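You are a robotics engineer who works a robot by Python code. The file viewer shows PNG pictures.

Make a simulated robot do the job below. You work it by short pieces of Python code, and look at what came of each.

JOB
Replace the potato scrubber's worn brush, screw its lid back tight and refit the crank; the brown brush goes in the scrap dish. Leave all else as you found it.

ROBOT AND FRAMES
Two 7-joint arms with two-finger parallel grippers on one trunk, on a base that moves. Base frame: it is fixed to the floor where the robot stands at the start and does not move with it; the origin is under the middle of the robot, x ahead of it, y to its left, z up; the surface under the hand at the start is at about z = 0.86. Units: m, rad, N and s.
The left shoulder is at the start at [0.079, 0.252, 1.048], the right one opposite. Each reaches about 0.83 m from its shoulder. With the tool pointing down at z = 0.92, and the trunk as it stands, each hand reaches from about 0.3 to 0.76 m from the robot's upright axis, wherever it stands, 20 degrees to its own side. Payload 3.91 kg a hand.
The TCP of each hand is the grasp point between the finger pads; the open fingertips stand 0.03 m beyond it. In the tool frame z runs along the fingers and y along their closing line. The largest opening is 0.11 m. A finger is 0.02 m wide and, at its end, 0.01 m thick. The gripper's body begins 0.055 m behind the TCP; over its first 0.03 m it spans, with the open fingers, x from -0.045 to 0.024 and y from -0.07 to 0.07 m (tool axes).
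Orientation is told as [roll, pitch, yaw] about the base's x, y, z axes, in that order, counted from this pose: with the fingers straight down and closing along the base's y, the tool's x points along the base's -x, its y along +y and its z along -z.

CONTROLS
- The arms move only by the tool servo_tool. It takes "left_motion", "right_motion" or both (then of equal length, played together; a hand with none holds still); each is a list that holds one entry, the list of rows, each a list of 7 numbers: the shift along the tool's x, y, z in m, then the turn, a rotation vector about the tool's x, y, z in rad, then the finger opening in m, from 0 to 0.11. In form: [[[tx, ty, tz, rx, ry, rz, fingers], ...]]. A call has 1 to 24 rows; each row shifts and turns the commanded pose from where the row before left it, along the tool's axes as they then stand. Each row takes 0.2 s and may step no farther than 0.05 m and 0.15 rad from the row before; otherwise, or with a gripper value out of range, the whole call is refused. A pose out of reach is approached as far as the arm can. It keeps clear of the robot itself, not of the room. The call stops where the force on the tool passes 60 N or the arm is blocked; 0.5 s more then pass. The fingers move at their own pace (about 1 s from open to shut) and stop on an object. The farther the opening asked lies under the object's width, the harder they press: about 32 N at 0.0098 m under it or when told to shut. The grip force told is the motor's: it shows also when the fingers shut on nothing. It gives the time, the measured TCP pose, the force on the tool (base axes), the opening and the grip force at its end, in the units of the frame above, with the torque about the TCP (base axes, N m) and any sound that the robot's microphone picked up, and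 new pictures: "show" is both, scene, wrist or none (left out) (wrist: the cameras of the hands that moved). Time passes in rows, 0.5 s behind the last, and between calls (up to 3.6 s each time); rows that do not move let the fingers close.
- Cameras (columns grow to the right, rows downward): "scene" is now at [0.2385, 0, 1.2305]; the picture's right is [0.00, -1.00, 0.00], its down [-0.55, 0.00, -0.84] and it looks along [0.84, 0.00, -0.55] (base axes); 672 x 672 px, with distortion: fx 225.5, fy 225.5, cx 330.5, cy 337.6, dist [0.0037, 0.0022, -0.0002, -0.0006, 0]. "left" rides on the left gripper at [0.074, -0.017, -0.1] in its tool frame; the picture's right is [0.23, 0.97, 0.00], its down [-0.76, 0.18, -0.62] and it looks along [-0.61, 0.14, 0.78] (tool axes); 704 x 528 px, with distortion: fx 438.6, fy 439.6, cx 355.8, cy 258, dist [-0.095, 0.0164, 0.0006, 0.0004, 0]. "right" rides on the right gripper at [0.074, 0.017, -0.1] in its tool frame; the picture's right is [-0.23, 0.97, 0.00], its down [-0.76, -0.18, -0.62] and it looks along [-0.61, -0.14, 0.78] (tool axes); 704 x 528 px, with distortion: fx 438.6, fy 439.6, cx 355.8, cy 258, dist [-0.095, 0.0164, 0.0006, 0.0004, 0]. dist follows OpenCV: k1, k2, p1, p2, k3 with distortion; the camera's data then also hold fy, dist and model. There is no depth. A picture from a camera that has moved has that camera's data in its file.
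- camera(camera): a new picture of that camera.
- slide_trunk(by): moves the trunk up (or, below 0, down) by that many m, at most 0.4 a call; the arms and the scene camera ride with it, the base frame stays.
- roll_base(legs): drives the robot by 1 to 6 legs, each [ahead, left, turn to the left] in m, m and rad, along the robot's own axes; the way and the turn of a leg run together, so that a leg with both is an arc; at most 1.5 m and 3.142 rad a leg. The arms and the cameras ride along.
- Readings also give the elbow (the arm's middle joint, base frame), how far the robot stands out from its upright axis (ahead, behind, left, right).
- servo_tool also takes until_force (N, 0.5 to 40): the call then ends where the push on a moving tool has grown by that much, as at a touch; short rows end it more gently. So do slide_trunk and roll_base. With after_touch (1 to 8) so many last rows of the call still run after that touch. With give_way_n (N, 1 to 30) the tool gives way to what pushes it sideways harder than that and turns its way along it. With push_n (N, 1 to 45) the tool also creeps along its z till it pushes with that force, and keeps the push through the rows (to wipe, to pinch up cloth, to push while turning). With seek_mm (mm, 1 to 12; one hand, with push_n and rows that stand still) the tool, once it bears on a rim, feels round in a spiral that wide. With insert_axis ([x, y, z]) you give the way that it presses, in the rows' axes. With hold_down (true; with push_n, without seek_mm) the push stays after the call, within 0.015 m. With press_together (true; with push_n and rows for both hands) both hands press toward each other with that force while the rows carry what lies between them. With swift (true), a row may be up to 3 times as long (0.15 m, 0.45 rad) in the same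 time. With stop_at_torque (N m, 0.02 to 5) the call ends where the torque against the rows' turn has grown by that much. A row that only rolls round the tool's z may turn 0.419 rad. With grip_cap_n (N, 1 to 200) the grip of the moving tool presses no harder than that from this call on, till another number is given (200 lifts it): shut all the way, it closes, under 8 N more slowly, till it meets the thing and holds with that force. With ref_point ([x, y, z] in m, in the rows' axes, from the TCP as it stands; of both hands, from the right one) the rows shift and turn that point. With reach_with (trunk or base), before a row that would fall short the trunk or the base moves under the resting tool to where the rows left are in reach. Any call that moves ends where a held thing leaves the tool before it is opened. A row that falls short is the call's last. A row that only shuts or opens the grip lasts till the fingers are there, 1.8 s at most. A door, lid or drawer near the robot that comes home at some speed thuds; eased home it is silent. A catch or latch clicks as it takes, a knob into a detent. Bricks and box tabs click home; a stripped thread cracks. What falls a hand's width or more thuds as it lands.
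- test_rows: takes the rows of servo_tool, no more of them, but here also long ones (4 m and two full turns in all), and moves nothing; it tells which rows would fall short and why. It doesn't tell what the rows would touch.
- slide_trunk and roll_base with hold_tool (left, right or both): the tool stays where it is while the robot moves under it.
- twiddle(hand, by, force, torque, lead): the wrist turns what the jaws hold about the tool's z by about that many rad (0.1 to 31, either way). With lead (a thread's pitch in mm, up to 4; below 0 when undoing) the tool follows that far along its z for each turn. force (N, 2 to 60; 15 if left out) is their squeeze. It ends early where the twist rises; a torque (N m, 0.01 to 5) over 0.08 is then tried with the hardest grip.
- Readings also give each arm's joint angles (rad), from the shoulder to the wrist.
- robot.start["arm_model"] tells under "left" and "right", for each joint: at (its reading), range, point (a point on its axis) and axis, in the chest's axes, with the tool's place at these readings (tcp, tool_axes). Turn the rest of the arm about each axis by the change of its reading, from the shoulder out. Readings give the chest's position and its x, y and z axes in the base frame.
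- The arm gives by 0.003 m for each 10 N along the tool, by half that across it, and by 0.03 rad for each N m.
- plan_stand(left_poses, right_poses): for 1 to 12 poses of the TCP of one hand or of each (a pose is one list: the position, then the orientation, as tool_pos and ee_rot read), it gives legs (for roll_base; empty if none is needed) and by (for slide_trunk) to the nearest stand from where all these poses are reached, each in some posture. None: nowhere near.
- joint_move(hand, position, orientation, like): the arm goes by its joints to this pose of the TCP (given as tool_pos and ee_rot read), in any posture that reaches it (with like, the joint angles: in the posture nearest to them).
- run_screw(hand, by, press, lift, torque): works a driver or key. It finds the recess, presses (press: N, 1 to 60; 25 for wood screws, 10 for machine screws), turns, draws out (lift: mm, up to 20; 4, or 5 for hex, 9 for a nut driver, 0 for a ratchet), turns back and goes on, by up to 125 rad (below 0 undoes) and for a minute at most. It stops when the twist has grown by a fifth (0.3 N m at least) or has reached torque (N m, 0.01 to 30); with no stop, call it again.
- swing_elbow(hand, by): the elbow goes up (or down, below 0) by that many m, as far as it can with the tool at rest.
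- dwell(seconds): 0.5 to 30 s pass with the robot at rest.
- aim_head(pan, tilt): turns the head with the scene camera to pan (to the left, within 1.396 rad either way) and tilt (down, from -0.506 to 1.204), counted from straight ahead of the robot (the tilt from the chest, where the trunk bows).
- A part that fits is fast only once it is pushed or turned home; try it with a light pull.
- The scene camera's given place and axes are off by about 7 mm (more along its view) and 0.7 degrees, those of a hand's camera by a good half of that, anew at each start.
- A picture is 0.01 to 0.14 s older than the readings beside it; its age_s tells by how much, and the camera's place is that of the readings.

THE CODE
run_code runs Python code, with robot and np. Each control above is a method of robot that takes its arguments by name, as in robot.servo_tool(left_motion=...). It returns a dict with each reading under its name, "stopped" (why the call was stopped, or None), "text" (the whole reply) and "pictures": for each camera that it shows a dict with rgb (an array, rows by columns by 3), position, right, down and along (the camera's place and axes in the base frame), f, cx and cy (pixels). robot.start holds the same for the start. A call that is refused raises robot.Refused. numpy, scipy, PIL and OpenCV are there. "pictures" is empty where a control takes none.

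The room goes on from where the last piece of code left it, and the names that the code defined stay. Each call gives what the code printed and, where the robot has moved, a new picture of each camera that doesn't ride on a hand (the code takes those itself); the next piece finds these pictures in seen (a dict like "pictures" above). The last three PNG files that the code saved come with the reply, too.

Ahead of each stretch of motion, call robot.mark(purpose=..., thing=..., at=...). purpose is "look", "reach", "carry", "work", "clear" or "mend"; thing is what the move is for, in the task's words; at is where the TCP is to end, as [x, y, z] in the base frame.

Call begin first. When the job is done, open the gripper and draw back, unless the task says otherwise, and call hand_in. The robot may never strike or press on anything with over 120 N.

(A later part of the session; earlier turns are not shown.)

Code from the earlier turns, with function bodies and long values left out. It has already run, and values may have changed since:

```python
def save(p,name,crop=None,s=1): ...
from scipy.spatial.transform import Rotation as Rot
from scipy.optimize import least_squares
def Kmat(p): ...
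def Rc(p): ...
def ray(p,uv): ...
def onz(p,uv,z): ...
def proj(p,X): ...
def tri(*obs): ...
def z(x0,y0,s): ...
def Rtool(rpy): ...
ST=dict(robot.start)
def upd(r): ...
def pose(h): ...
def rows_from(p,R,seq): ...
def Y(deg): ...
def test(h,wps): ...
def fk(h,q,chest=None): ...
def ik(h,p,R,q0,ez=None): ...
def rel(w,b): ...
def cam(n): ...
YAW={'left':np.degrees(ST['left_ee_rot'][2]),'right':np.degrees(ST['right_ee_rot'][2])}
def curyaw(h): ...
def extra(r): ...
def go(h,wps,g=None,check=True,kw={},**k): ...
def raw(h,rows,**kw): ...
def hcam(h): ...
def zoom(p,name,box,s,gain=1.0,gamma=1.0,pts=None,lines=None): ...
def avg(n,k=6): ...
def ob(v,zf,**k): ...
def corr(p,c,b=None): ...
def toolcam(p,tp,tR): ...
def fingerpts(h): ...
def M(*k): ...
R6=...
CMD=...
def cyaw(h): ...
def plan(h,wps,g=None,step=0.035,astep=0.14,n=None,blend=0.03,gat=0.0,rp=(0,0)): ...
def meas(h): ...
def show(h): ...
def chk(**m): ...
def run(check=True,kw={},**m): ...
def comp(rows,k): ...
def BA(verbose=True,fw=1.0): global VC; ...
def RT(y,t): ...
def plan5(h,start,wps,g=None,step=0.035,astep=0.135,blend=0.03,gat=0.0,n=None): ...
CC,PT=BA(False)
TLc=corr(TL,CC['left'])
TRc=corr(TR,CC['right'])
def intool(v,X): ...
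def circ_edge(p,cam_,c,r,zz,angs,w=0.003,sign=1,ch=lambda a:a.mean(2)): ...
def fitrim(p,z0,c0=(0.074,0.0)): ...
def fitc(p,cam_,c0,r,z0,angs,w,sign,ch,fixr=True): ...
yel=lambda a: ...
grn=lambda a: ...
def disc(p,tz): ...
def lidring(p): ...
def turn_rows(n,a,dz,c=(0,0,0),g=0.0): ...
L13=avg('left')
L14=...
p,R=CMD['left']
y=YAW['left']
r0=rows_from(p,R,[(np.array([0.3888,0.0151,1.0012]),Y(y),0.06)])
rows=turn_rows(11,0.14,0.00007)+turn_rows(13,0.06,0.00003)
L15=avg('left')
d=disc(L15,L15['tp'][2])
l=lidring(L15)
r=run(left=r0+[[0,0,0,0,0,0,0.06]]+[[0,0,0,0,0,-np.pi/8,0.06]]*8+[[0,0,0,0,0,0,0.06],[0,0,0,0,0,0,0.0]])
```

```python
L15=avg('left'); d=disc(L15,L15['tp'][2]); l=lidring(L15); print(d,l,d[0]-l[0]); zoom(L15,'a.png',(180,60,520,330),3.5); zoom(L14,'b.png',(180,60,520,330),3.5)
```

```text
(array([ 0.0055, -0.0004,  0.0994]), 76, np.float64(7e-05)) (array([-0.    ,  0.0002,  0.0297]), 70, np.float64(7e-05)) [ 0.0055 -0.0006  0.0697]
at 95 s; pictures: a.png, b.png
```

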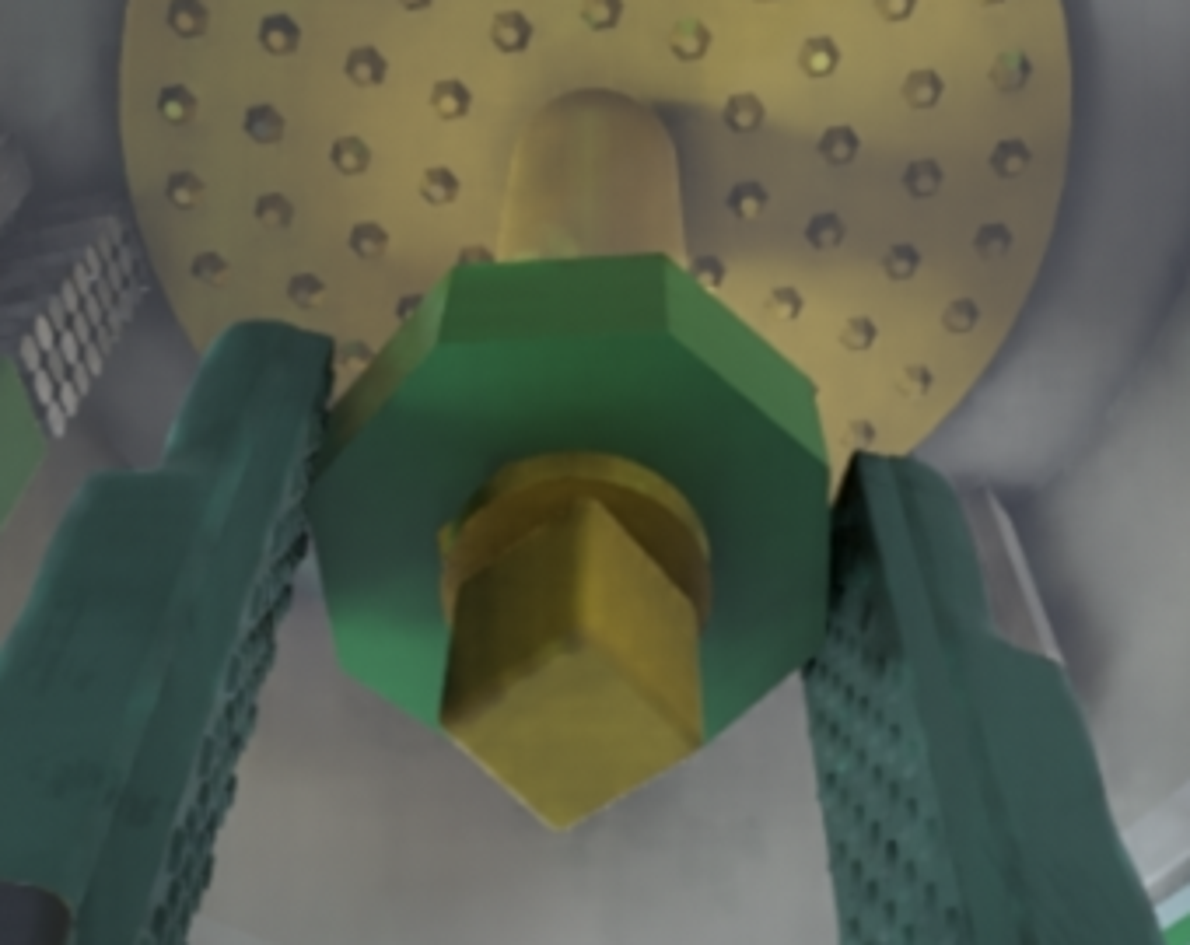

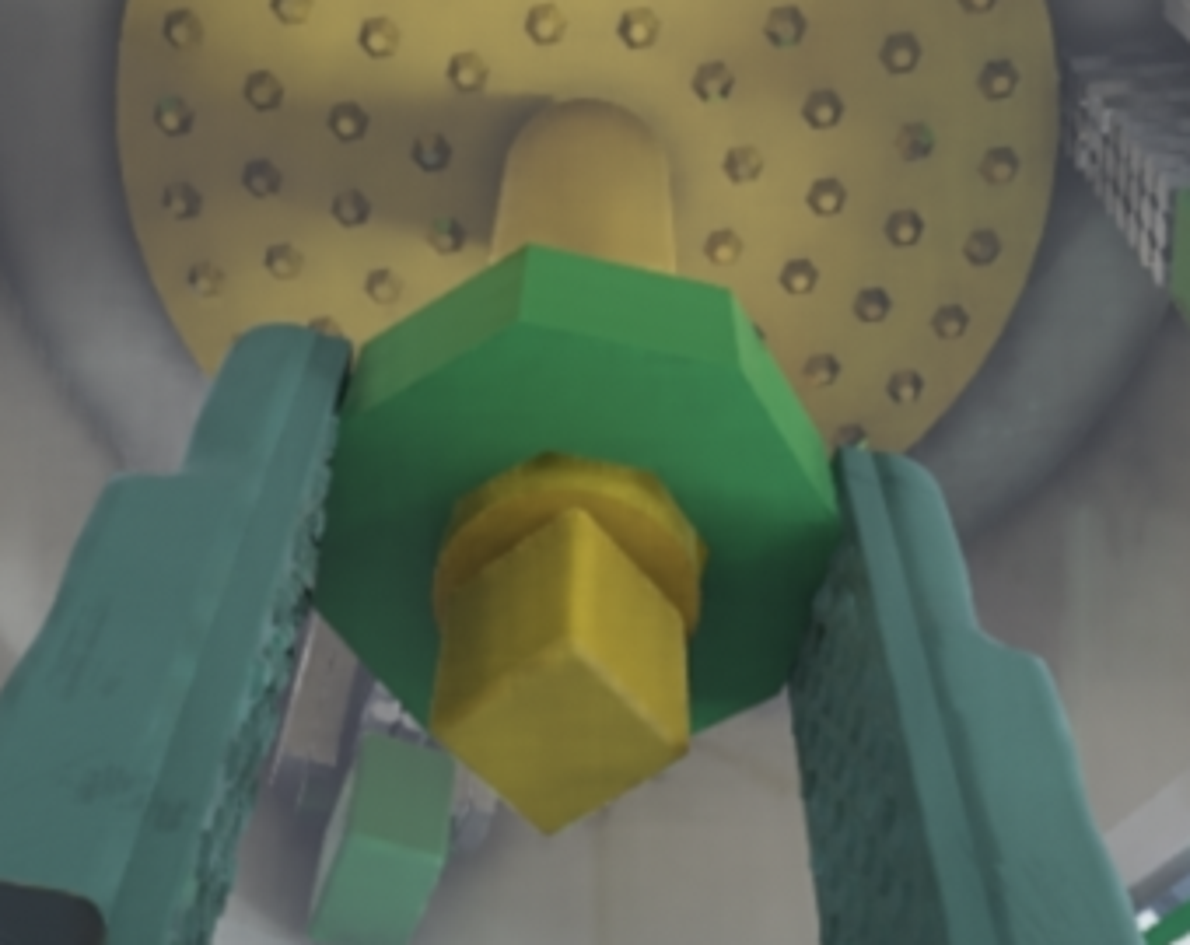

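```python
zp=z(180,60,3.5)
def knobfit(us,ks):
    uv=np.array([zp(*u) for u in us]); k=np.array(ks)*np.pi/4
    s=least_squares(lambda x:(proj(TLc,np.c_[x[0]+0.0241*np.cos(k+x[3]),x[1]+0.0241*np.sin(k+x[3]),np.full(len(k),x[2])])-uv).ravel(),[0,0,0.016,0]); print(s.x,np.degrees(s.x[3]),np.abs(s.fun).max()); return s.x
x=knobfit([(436,343),(670,334),(831,470),(807,672),(342,670),(307,492)],[-0.5,0.5,1.5,2.5,-2.5,-1.5])
x0=knobfit([(518,320),(741,367),(841,528),(781,694),(312,597)],[-0.5,0.5,1.5,2.5,-2.5])
da=x[3]-x0[3]-np.pi/4; print(np.degrees(da))
robot.mark(purpose='mend',thing='lid (regrip its knob on the flats)',at=[0.3885,0.015,1.003])
p,R=CMD['left']; y=YAW['left']
r0=rows_from(p,R,[(np.array([0.3885,0.0150,1.0035]),Y(y),0.06)])
r=run(left=[[0,0,0,0,0,0,0.06]]+r0+[[0,0,0,0,0,0,0.06]]+[[0,0,0,0,0,da/4,0.06]]*4+[[0,0,0,0,0,0,0.06],[0,0,0,0,0,0,0.0]])
L16=avg('left'); d=disc(L16,L16['tp'][2]); l=lidring(L16); print(d,l,d[0]-l[0]); zoom(L16,'a.png',(180,60,520,330),3)
```

```text
[-0.0008 -0.0004  0.0146 -0.265 ] -15.183094673361493 5.0985859302141705
[-0.0013 -0.0001  0.0171  0.0017] 0.09868991479425007 1.0542331296951772
-60.28178458815574
   > left_mean force: [0.21, 0.05, -0.04]
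   > right_mean force: [0.01, -0.01, -0.1]
left t 98.3 cmd [0.3885 0.015  1.0035] [0. 0.] 12.3 | meas [0.389  0.015  1.0017] [0.003, -0.002] 12.4 | fk [0.3879 0.0147 1.0021] 
   F [-0.3, -0.1, 0.3] T [-0.01, 0.03, 0.0] w 0.0442 gf 32.2 q [2.649, 0.108, -1.623, 1.768, 2.058, -1.485, 1.623] stopped None
(array([ 0.0054, -0.0004,  0.1012]), 79, np.float64(6e-05)) (array([ 0.0004, -0.    ,  0.0316]), 70, np.float64(6e-05)) [ 0.005  -0.0003  0.0696]
at 98 s; pictures: scene, a.png
```

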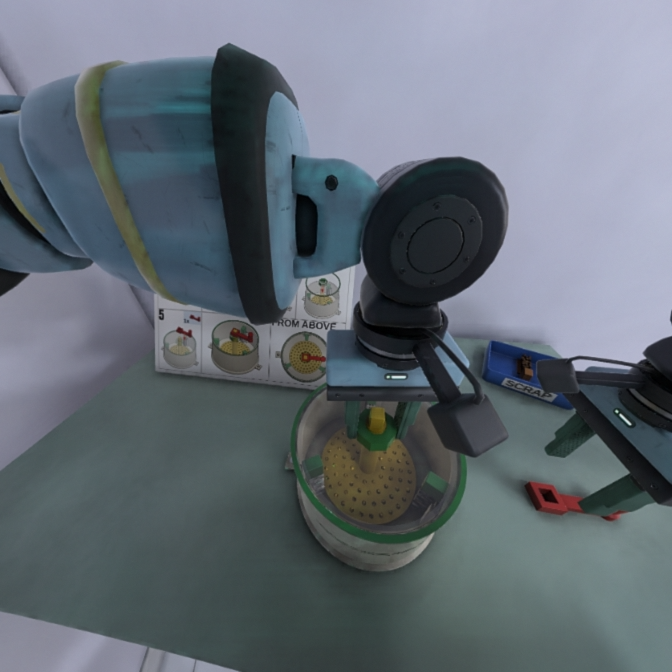

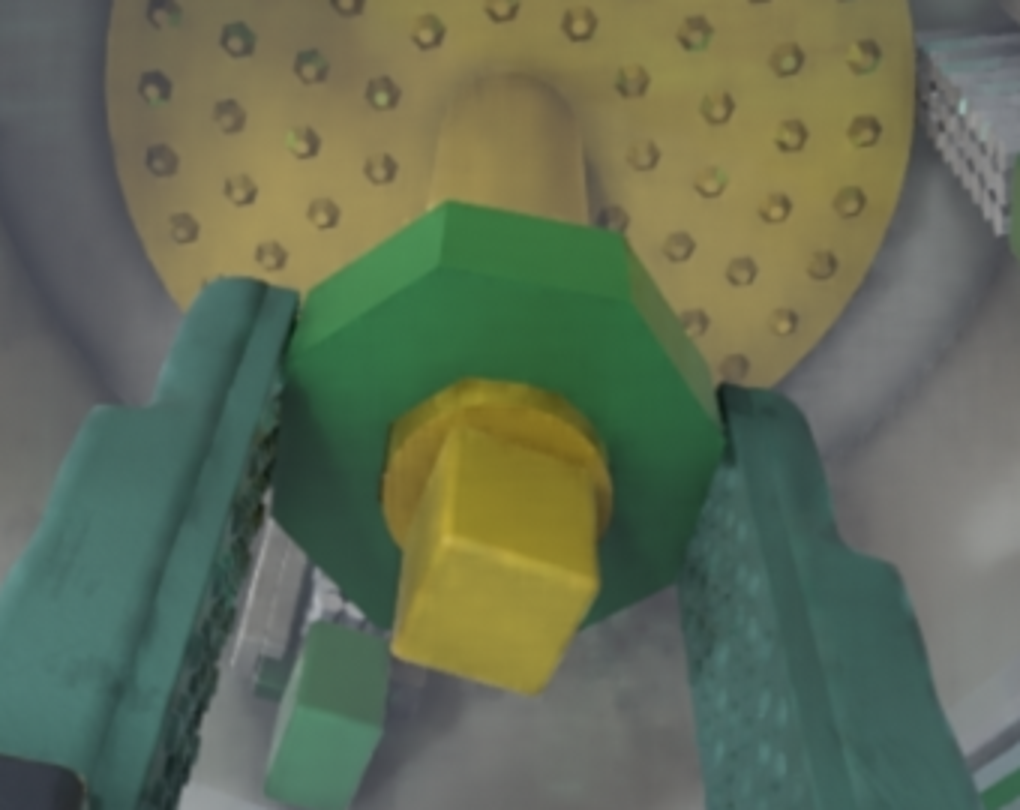

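```python
robot.mark(purpose='work',thing='lid (screw it tight)',at=[0.3887,0.0155,1.0])
rows=turn_rows(14,0.145,0.00007)+turn_rows(10,0.08,0.00004); rows[0][2]+=0.0007
run(left=rows,kw=dict(stop_at_torque=0.8))
if not ST['stopped']:
    run(left=turn_rows(24,0.06,0.00003),kw=dict(stop_at_torque=max(0.1,0.8-abs(ST['left_torque'][2]))))
L17=avg('left'); d=disc(L17,L17['tp'][2]); l=lidring(L17); print(d,l,d[0]-l[0]); zoom(L17,'a.png',(180,60,520,330),3)
```

```text
left t 103.5 cmd [0.3885 0.015  1.0014] [0. 0.] -149.8 | meas [0.3878 0.0158 1.0003] [0.001, -0.002] -150.1 | fk [0.3874 0.0162 1.0006] 
   F [-2.9, -1.2, 2.6] T [0.04, -0.02, -0.01] w 0.0444 gf 30.6 q [2.398, 0.094, -1.382, 1.768, 1.861, -1.723, -1.115] stopped None
   > stopped in row 13 (left hand): the torque grew by the amount asked; the commanded pose is now the measured one
  (resync left )
left t 106.4 cmd [0.3883 0.016  0.9998] [ 0.002 -0.001] -184.6 | meas [0.3883 0.016  0.9998] [0.002, -0.001] -184.6 | fk [0.3874 0.0162 1.0003] 
   F [-0.4, -1.0, 1.0] T [0.03, -0.04, 0.05] w 0.0441 gf 31.5 q [2.391, 0.093, -1.375, 1.77, 1.855, -1.73, -1.716] stopped stopped in row 13 (left hand): the torque grew by the amount asked; the commanded pose is now the measured one
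(array([ 0.0044, -0.0015,  0.0995]), 78, np.float64(7e-05)) (array([-0.0004,  0.0001,  0.0314]), 70, np.float64(7e-05)) [ 0.0048 -0.0015  0.0682]
at 106 s; pictures: scene, a.png
```

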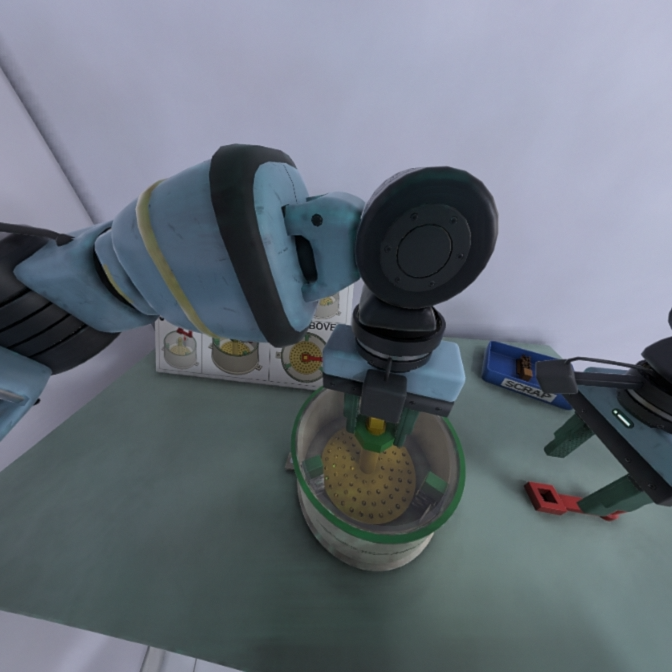

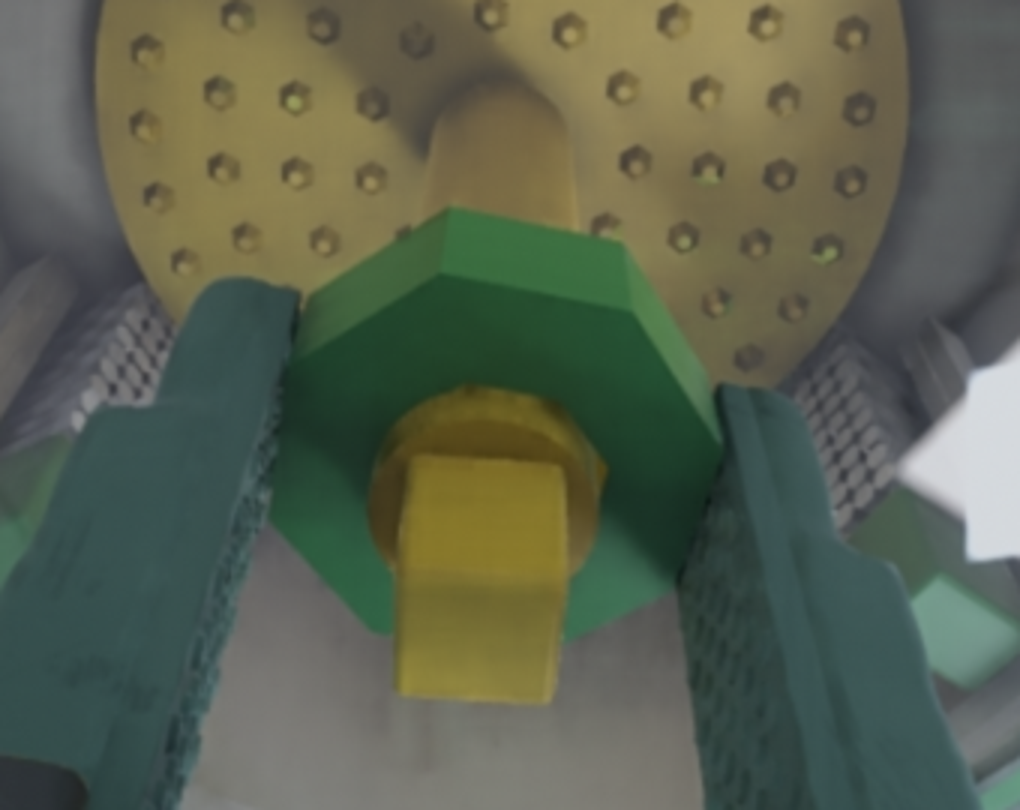

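```python
run(left=turn_rows(5,0.02,0.0),kw=dict(stop_at_torque=1.3))
L18=avg('left'); d=disc(L18,L18['tp'][2]); l=lidring(L18); print(d,l,d[0]-l[0]); zoom(L18,'a.png',(180,60,520,330),3)
```

```text
left t 108.2 cmd [0.3883 0.016  0.9998] [ 0.0021 -0.0008] -190.3 | meas [0.3907 0.0155 0.9999] [0.004, -0.002] -188.3 | fk [0.3891 0.0163 1.0004] 
   F [1.4, -2.7, 0.5] T [0.01, 0.02, 1.15] w 0.0456 gf 32.1 q [2.382, 0.093, -1.367, 1.766, 1.848, -1.737, -1.78] stopped None
(array([ 0.0031, -0.0017,  0.0995]), 80, np.float64(7e-05)) (array([-0.0017, -0.0001,  0.0313]), 68, np.float64(6e-05)) [ 0.0048 -0.0016  0.0682]
at 108 s; pictures: scene, a.png
```

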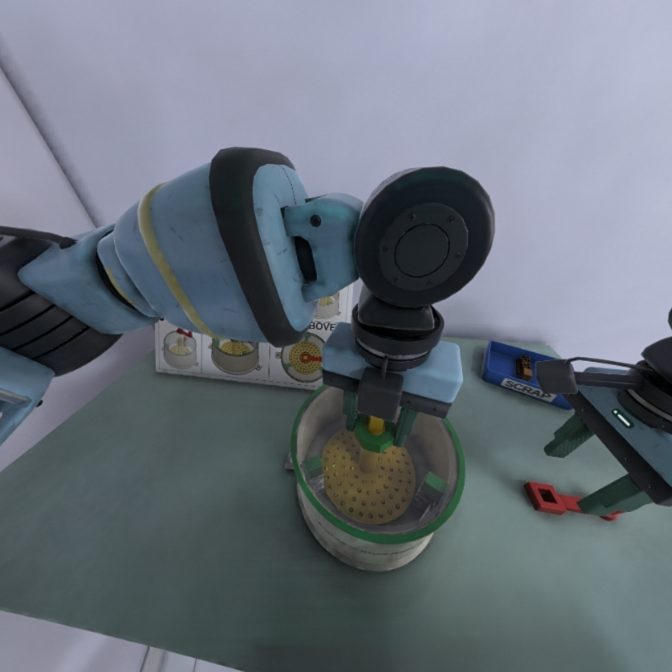

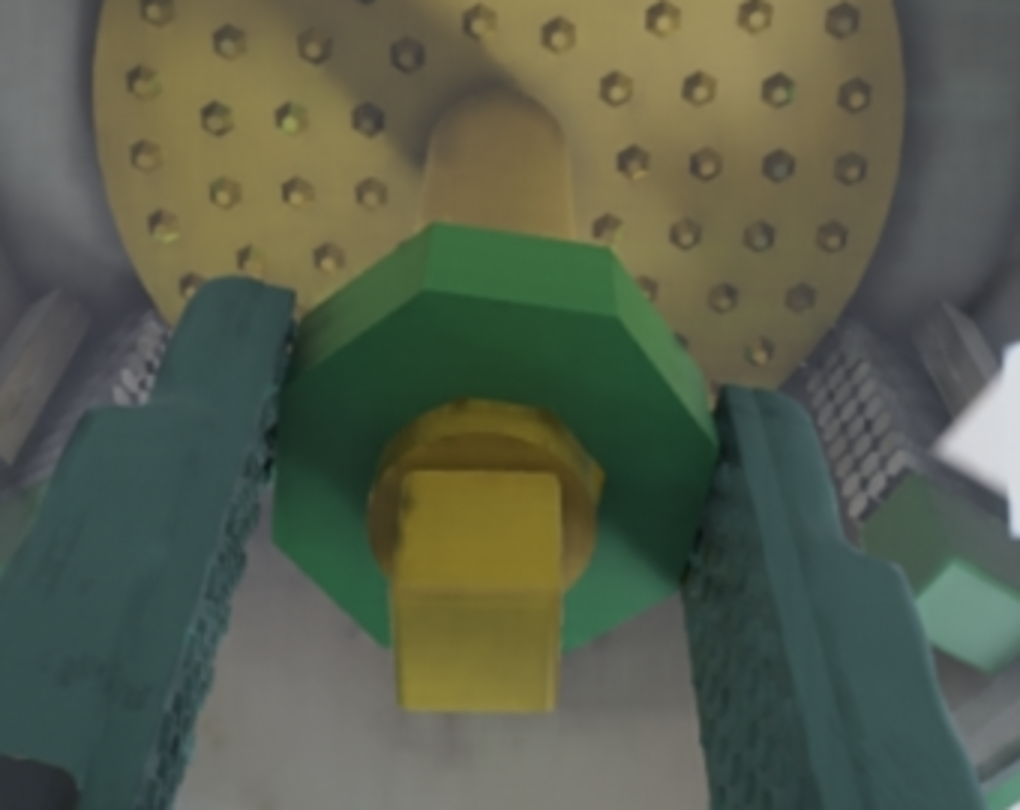

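```python
zq=z(180,60,3)
for p,us in((L17,[(394,695),(556,706)]),(L18,[(398,712),(556,712)]),(L16,[(391,656),(539,696)])):
    q=corr(p,CC['left']); a,b=[onz(q,zq(*u),1.0093) for u in us]; print(a,b,np.degrees(np.arctan2(*(b-a)[[1,0]]))%90)
R23=avg('right'); zoom(R23,'a.png',(270,60,470,300),5)
zoom(R6,'b.png',(280,150,430,300),7,gamma=0.7)
```

```text
[0.3806 0.0237 1.0093] [0.3815 0.0087 1.0093] 3.4514441535662996
[0.3814 0.0239 1.0093] [0.3827 0.0094 1.0093] 5.01578954045263
[0.3971 0.0084 1.0093] [0.3957 0.0227 1.0093] 5.449038667564992
at 108 s; pictures: a.png, b.png
```

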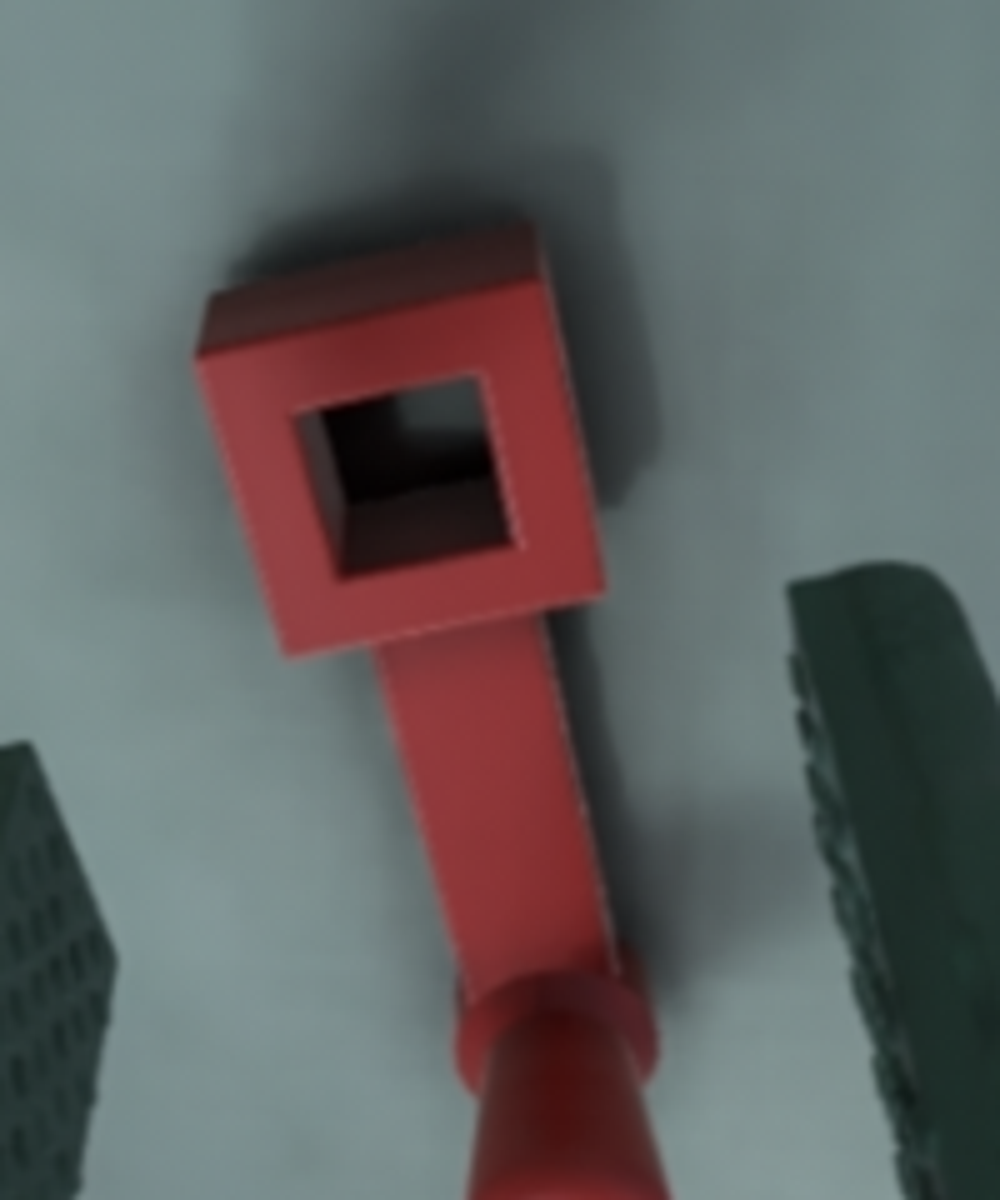

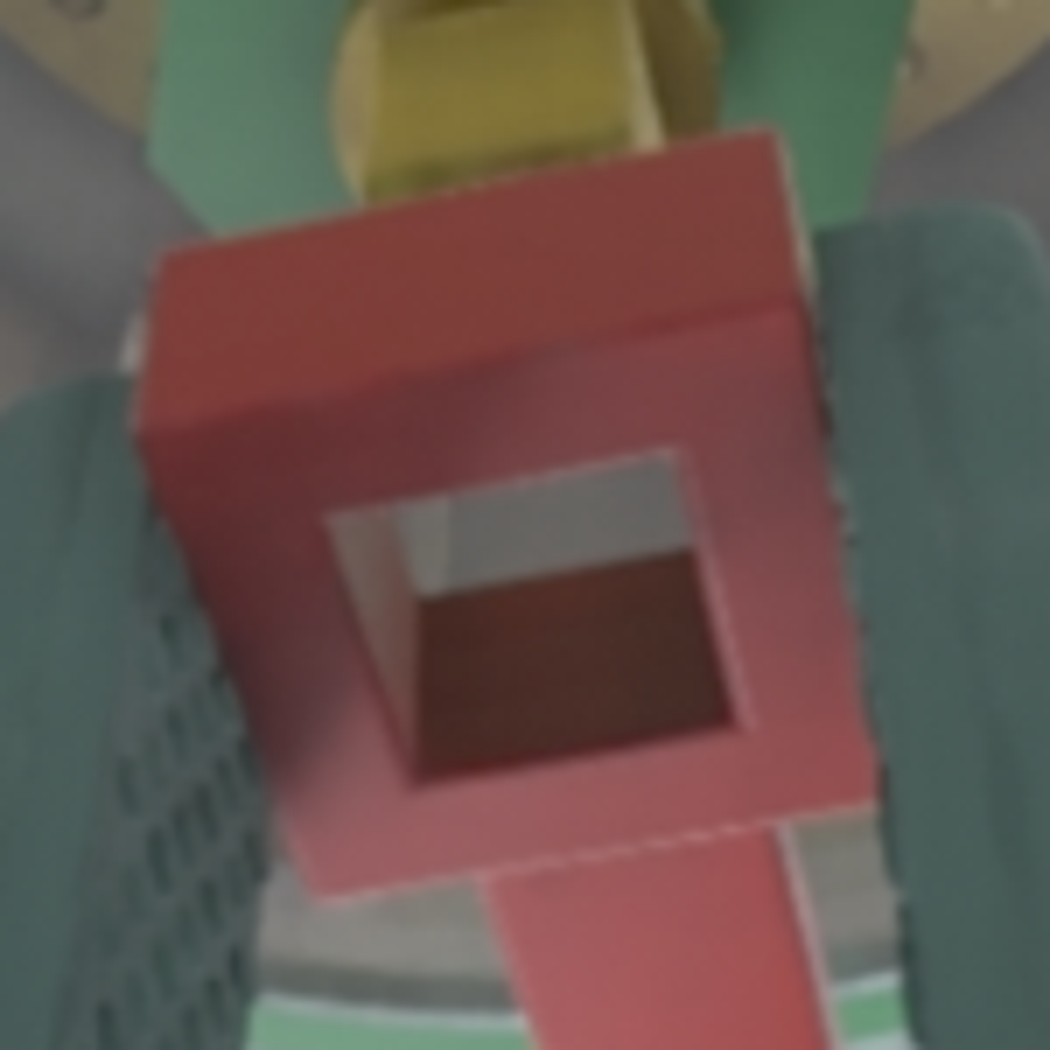

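```python
def hubfit(top,hole,bot,tilt=True,a=0.0149,b=0.0079,hh=0.015):
    sg=[(1,-1),(1,1),(-1,1),(-1,-1)]
    X=[(s[0]*a,s[1]*a,0) for s in sg]+[(s[0]*b,s[1]*b,0) for s in sg]+[(s[0]*a,s[1]*a,hh) for s in sg[:2]]
    U=list(top)+list(hole)+list(bot); X=np.array([x for x,u in zip(X,U) if u is not None]); U=np.array([u for u in U if u is not None])
    f=lambda x:np.r_[(proj(TRc,Rot.from_rotvec([0,x[3],x[4]]).apply(X)+x[:3])-U).ravel(),x[3]*(0 if tilt else 1000)]
    s=least_squares(f,[0,0,0.03,0,0],x_scale=[.001]*3+[.01]*2); print('hub top',s.x[:3],'tilt,yaw',np.degrees(s.x[3:]),'res',np.abs(s.fun).max().round(2),'bottom',s.x[:3]+Rot.from_rotvec([0,s.x[3],s.x[4]]).apply([0,0,hh])); return s.x
zr_=z(270,60,5); zs_=z(280,150,7)
mp=lambda f,L:[None if u is None else f(*u) for u in L]
h6=hubfit(mp(zs_,[(134,436),(803,300),None,(320,902)]),mp(zs_,[(322,517),(680,450),(744,727),(410,789)]),mp(zs_,[(162,257),(778,124)]))
hubfit(mp(zr_,[(195,358),(546,277),(608,596),(286,660)]),mp(zr_,[(294,415),(480,374),(519,545),(338,582)]),mp(zr_,[(211,297),(533,221)]))
h=hubfit(mp(zr_,[(195,358),(546,277),(608,596),(286,660)]),mp(zr_,[(294,415),(480,374),(519,545),(338,582)]),mp(zr_,[(211,297),(533,221)]),False)
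print(CMD['right'][0]+CMD['right'][1]@h[:3], R23['tp']+R23['tR']@h[:3])
```

```text
hub top [-0.0009  0.      0.0172] tilt,yaw [2.4888 0.3231] res 1.24 bottom [-0.0003  0.      0.0322]
hub top [ 0.0005 -0.0022  0.0775] tilt,yaw [-1.3409  0.4031] res 0.8 bottom [ 0.0001 -0.0022  0.0925]
hub top [ 0.0005 -0.0022  0.0773] tilt,yaw [-0.0025  0.4748] res 0.82 bottom [ 0.0005 -0.0022  0.0923]
[ 0.4078 -0.2186  0.8727] [ 0.4096 -0.2214  0.8738]
at 108 s; pictures: none, as the robot has not moved
```

```python
robot.mark(purpose='clear',thing='lid',at=[0.37,0.26,1.08])
run(left=[[0,0,-0.0005,0,0,0,0.066]],check=False)
robot.mark(purpose='reach',thing='crank',at=[0.409,-0.2205,0.893])
p=CMD['left'][0]; y=YAW['left']
ll=plan('left',[(p[0],p[1],1.075,y),(0.37,0.26,1.09,y+20)],blend=0.02,step=0.035)
q=CMD['right'][0]+CMD['right'][1]@np.array([0.001,-0.0022,0.0585])
rr=plan('right',[(*q,YAW['right'])],step=0.012)
run(left=ll,right=rr)
R24=avg('right'); zoom(R24,'b.png',(280,150,430,300),7,gamma=0.7)
S11=avg('scene'); zoom(S11,'a.png',(275,365,485,580),5,gamma=0.7)
```

```text
left t 108.9 cmd [0.3883 0.016  1.0003] [ 0.0021 -0.0008] -190.3 | meas [0.3883 0.0159 1.0011] [0.006, -0.003] -190.3 | fk [0.3878 0.0164 1.0011] 
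   F [0.2, 0.4, 0.2] T [0.0, 0.01, 0.03] w 0.0661 gf 0.0 q [2.379, 0.093, -1.361, 1.77, 1.847, -1.74, -1.817] stopped None
left t 111.3 cmd [0.37 0.26 1.09] [0. 0.] -170.3 | meas [0.3725 0.2612 1.0898] [-0.001, 0.0] -170.6 | fk [0.3718 0.2615 1.0901] 
   F [0.4, 1.0, -0.3] T [0.01, 0.0, -0.01] w 0.0661 gf 0.1 q [2.59, 0.754, -1.375, 1.911, 2.068, -1.911, -1.918] stopped None
right t 111.3 cmd [ 0.4077 -0.2182  0.8915] [0. 0.] -85.9 | meas [ 0.4083 -0.2205  0.8923] [0.003, 0.006] -85.7 | fk [ 0.4072 -0.2196  0.8926] 
   F [0.4, 0.1, 0.5] T [0.02, 0.0, 0.0] w 0.0498 gf 0.1 q [2.105, 1.248, -1.381, 2.44, -1.466, 1.67, -0.23] stopped None
at 111 s; pictures: scene, b.png, a.png
```

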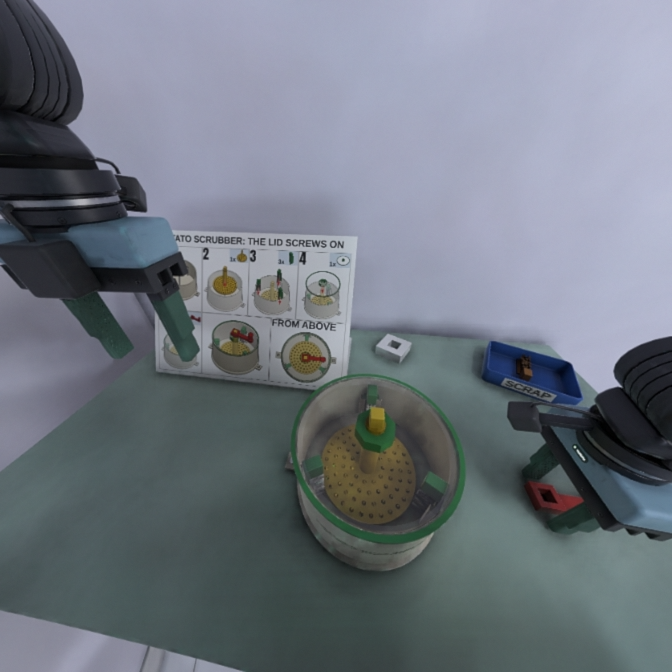

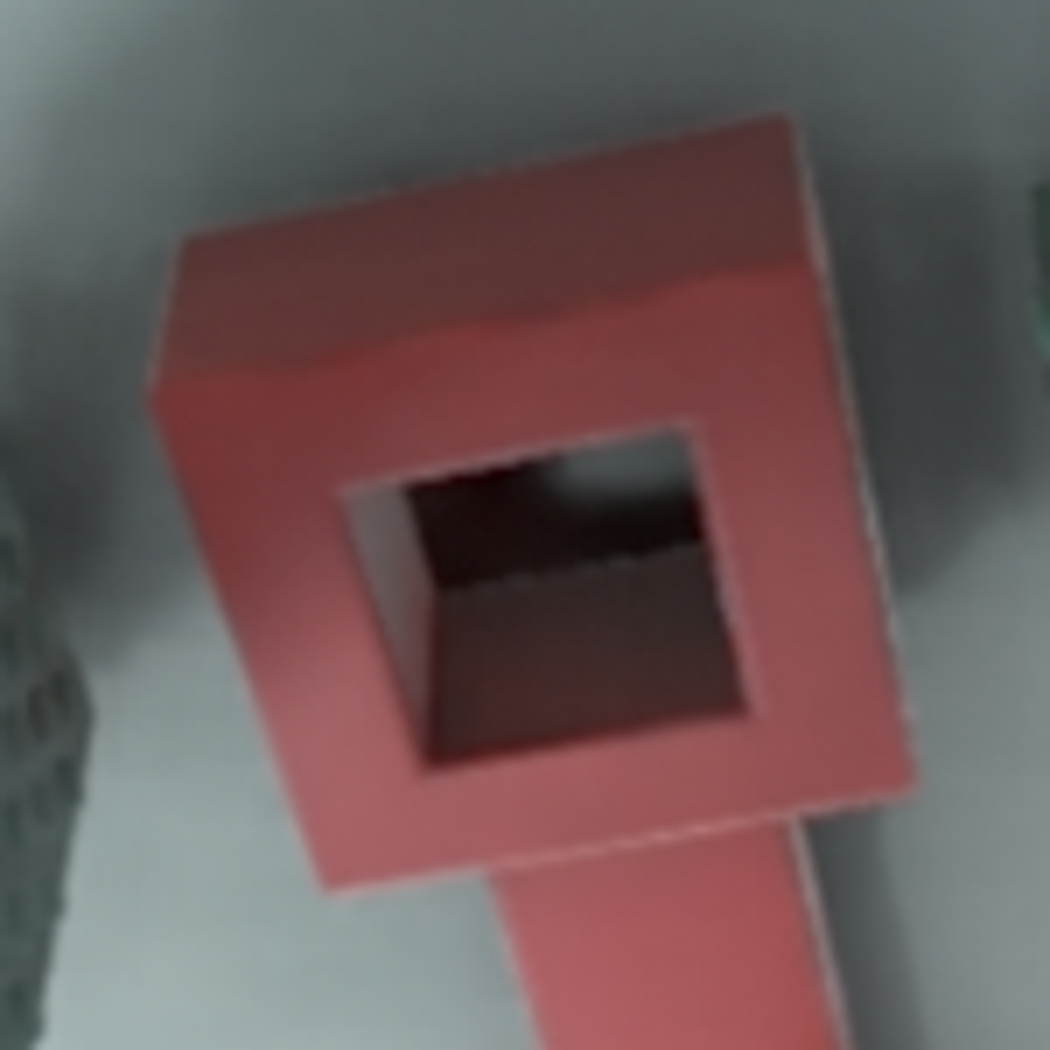

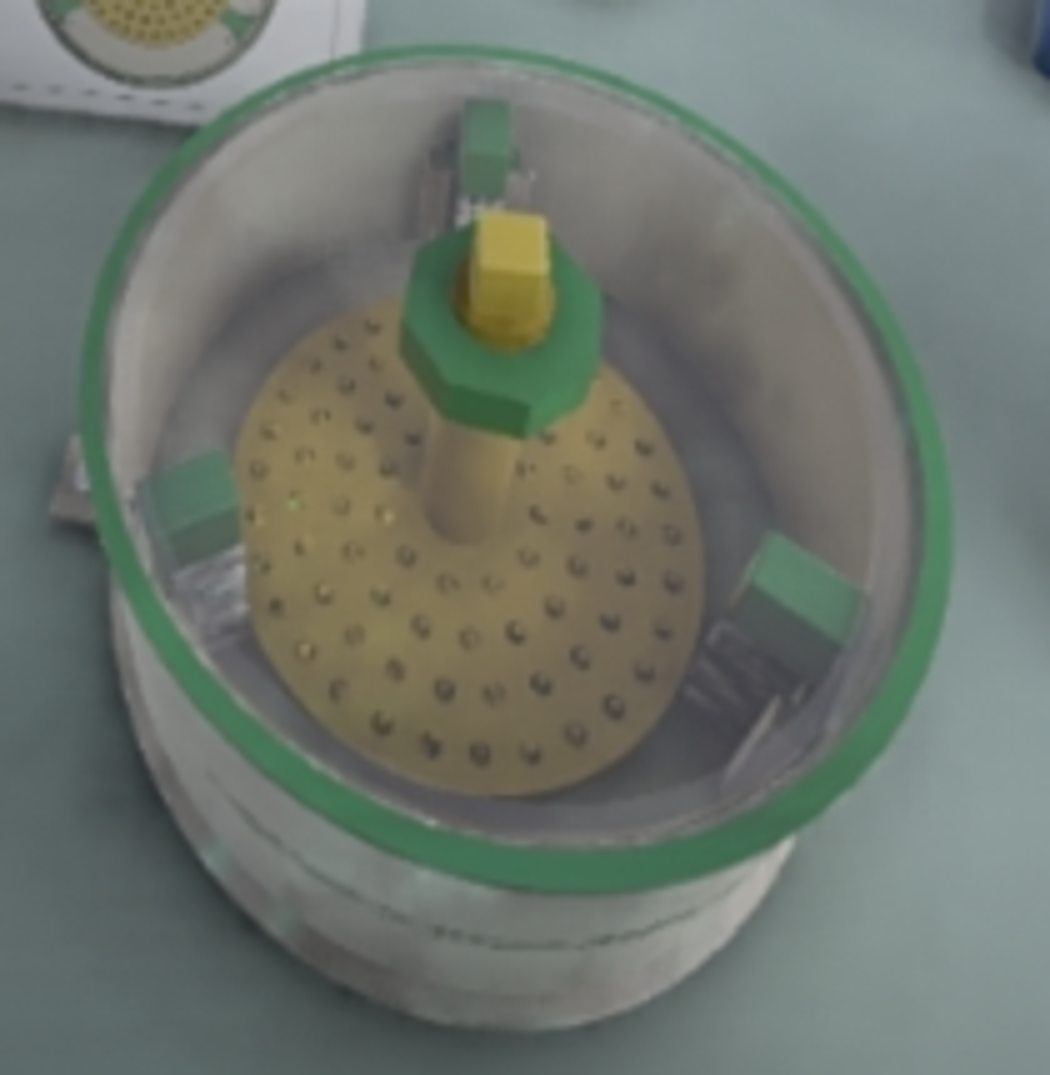

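```python
hubfit(mp(zs_,[(148,400),(820,262),(920,790),(326,897)]),mp(zs_,[(337,492),(694,424),(757,714),(422,777)]),mp(zs_,[(184,241),(793,112)]))
run(right=[[0,0.0006,0,0,0,0,0.04],[0,0,0,0,0,0,0.0]],check=False)
assert 0.027<ST['right_gripper_width']<0.032
robot.mark(purpose='carry',thing='crank (back to the shaft)',at=[0.388,0.0157,1.057])
p=CMD['right'][0]
rr=plan('right',[(p[0],p[1],0.93,-85.9),(0.40,-0.17,1.06,-85.7),(0.3882,0.0157,1.062,-85.5),(0.3882,0.0157,1.052,-85.5)],blend=0.05,step=0.03)
run(right=rr)
R25=avg('right'); zoom(R25,'a.png',(280,150,430,300),7,gamma=0.7); zoom(R25,'b.png',(280,80,430,230),7,gamma=0.7); zoom(R6,'c.png',(280,80,430,230),7,gamma=0.7)
L19=avg('left');S12=avg('scene')
```

```text
hub top [-0.0002  0.0008  0.0176] tilt,yaw [-0.9967  0.4261] res 1.2 bottom [-0.0004  0.0008  0.0326]
right t 112.3 cmd [ 0.4083 -0.2181  0.8915] [0. 0.] -85.9 | meas [ 0.409  -0.2209  0.8926] [0.003, 0.006] -85.9 | fk [ 0.4085 -0.2197  0.8928] 
   F [0.1, 0.4, 0.3] T [0.0, 0.02, -0.01] w 0.0294 gf 31.9 q [2.105, 1.246, -1.381, 2.435, -1.466, 1.672, -0.232] stopped None
right t 115.3 cmd [0.3882 0.0157 1.052 ] [0. 0.] -85.5 | meas [0.3885 0.0122 1.0532] [0.0, 0.003] -85.3 | fk [0.3877 0.0114 1.0535] 
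   F [0.8, 0.6, -0.9] T [-0.01, 0.05, 0.01] w 0.0293 gf 32.3 q [2.531, 0.396, -1.358, 1.934, -1.105, 1.761, 0.187] stopped None
at 115 s; pictures: scene, a.png, b.png, c.png
```

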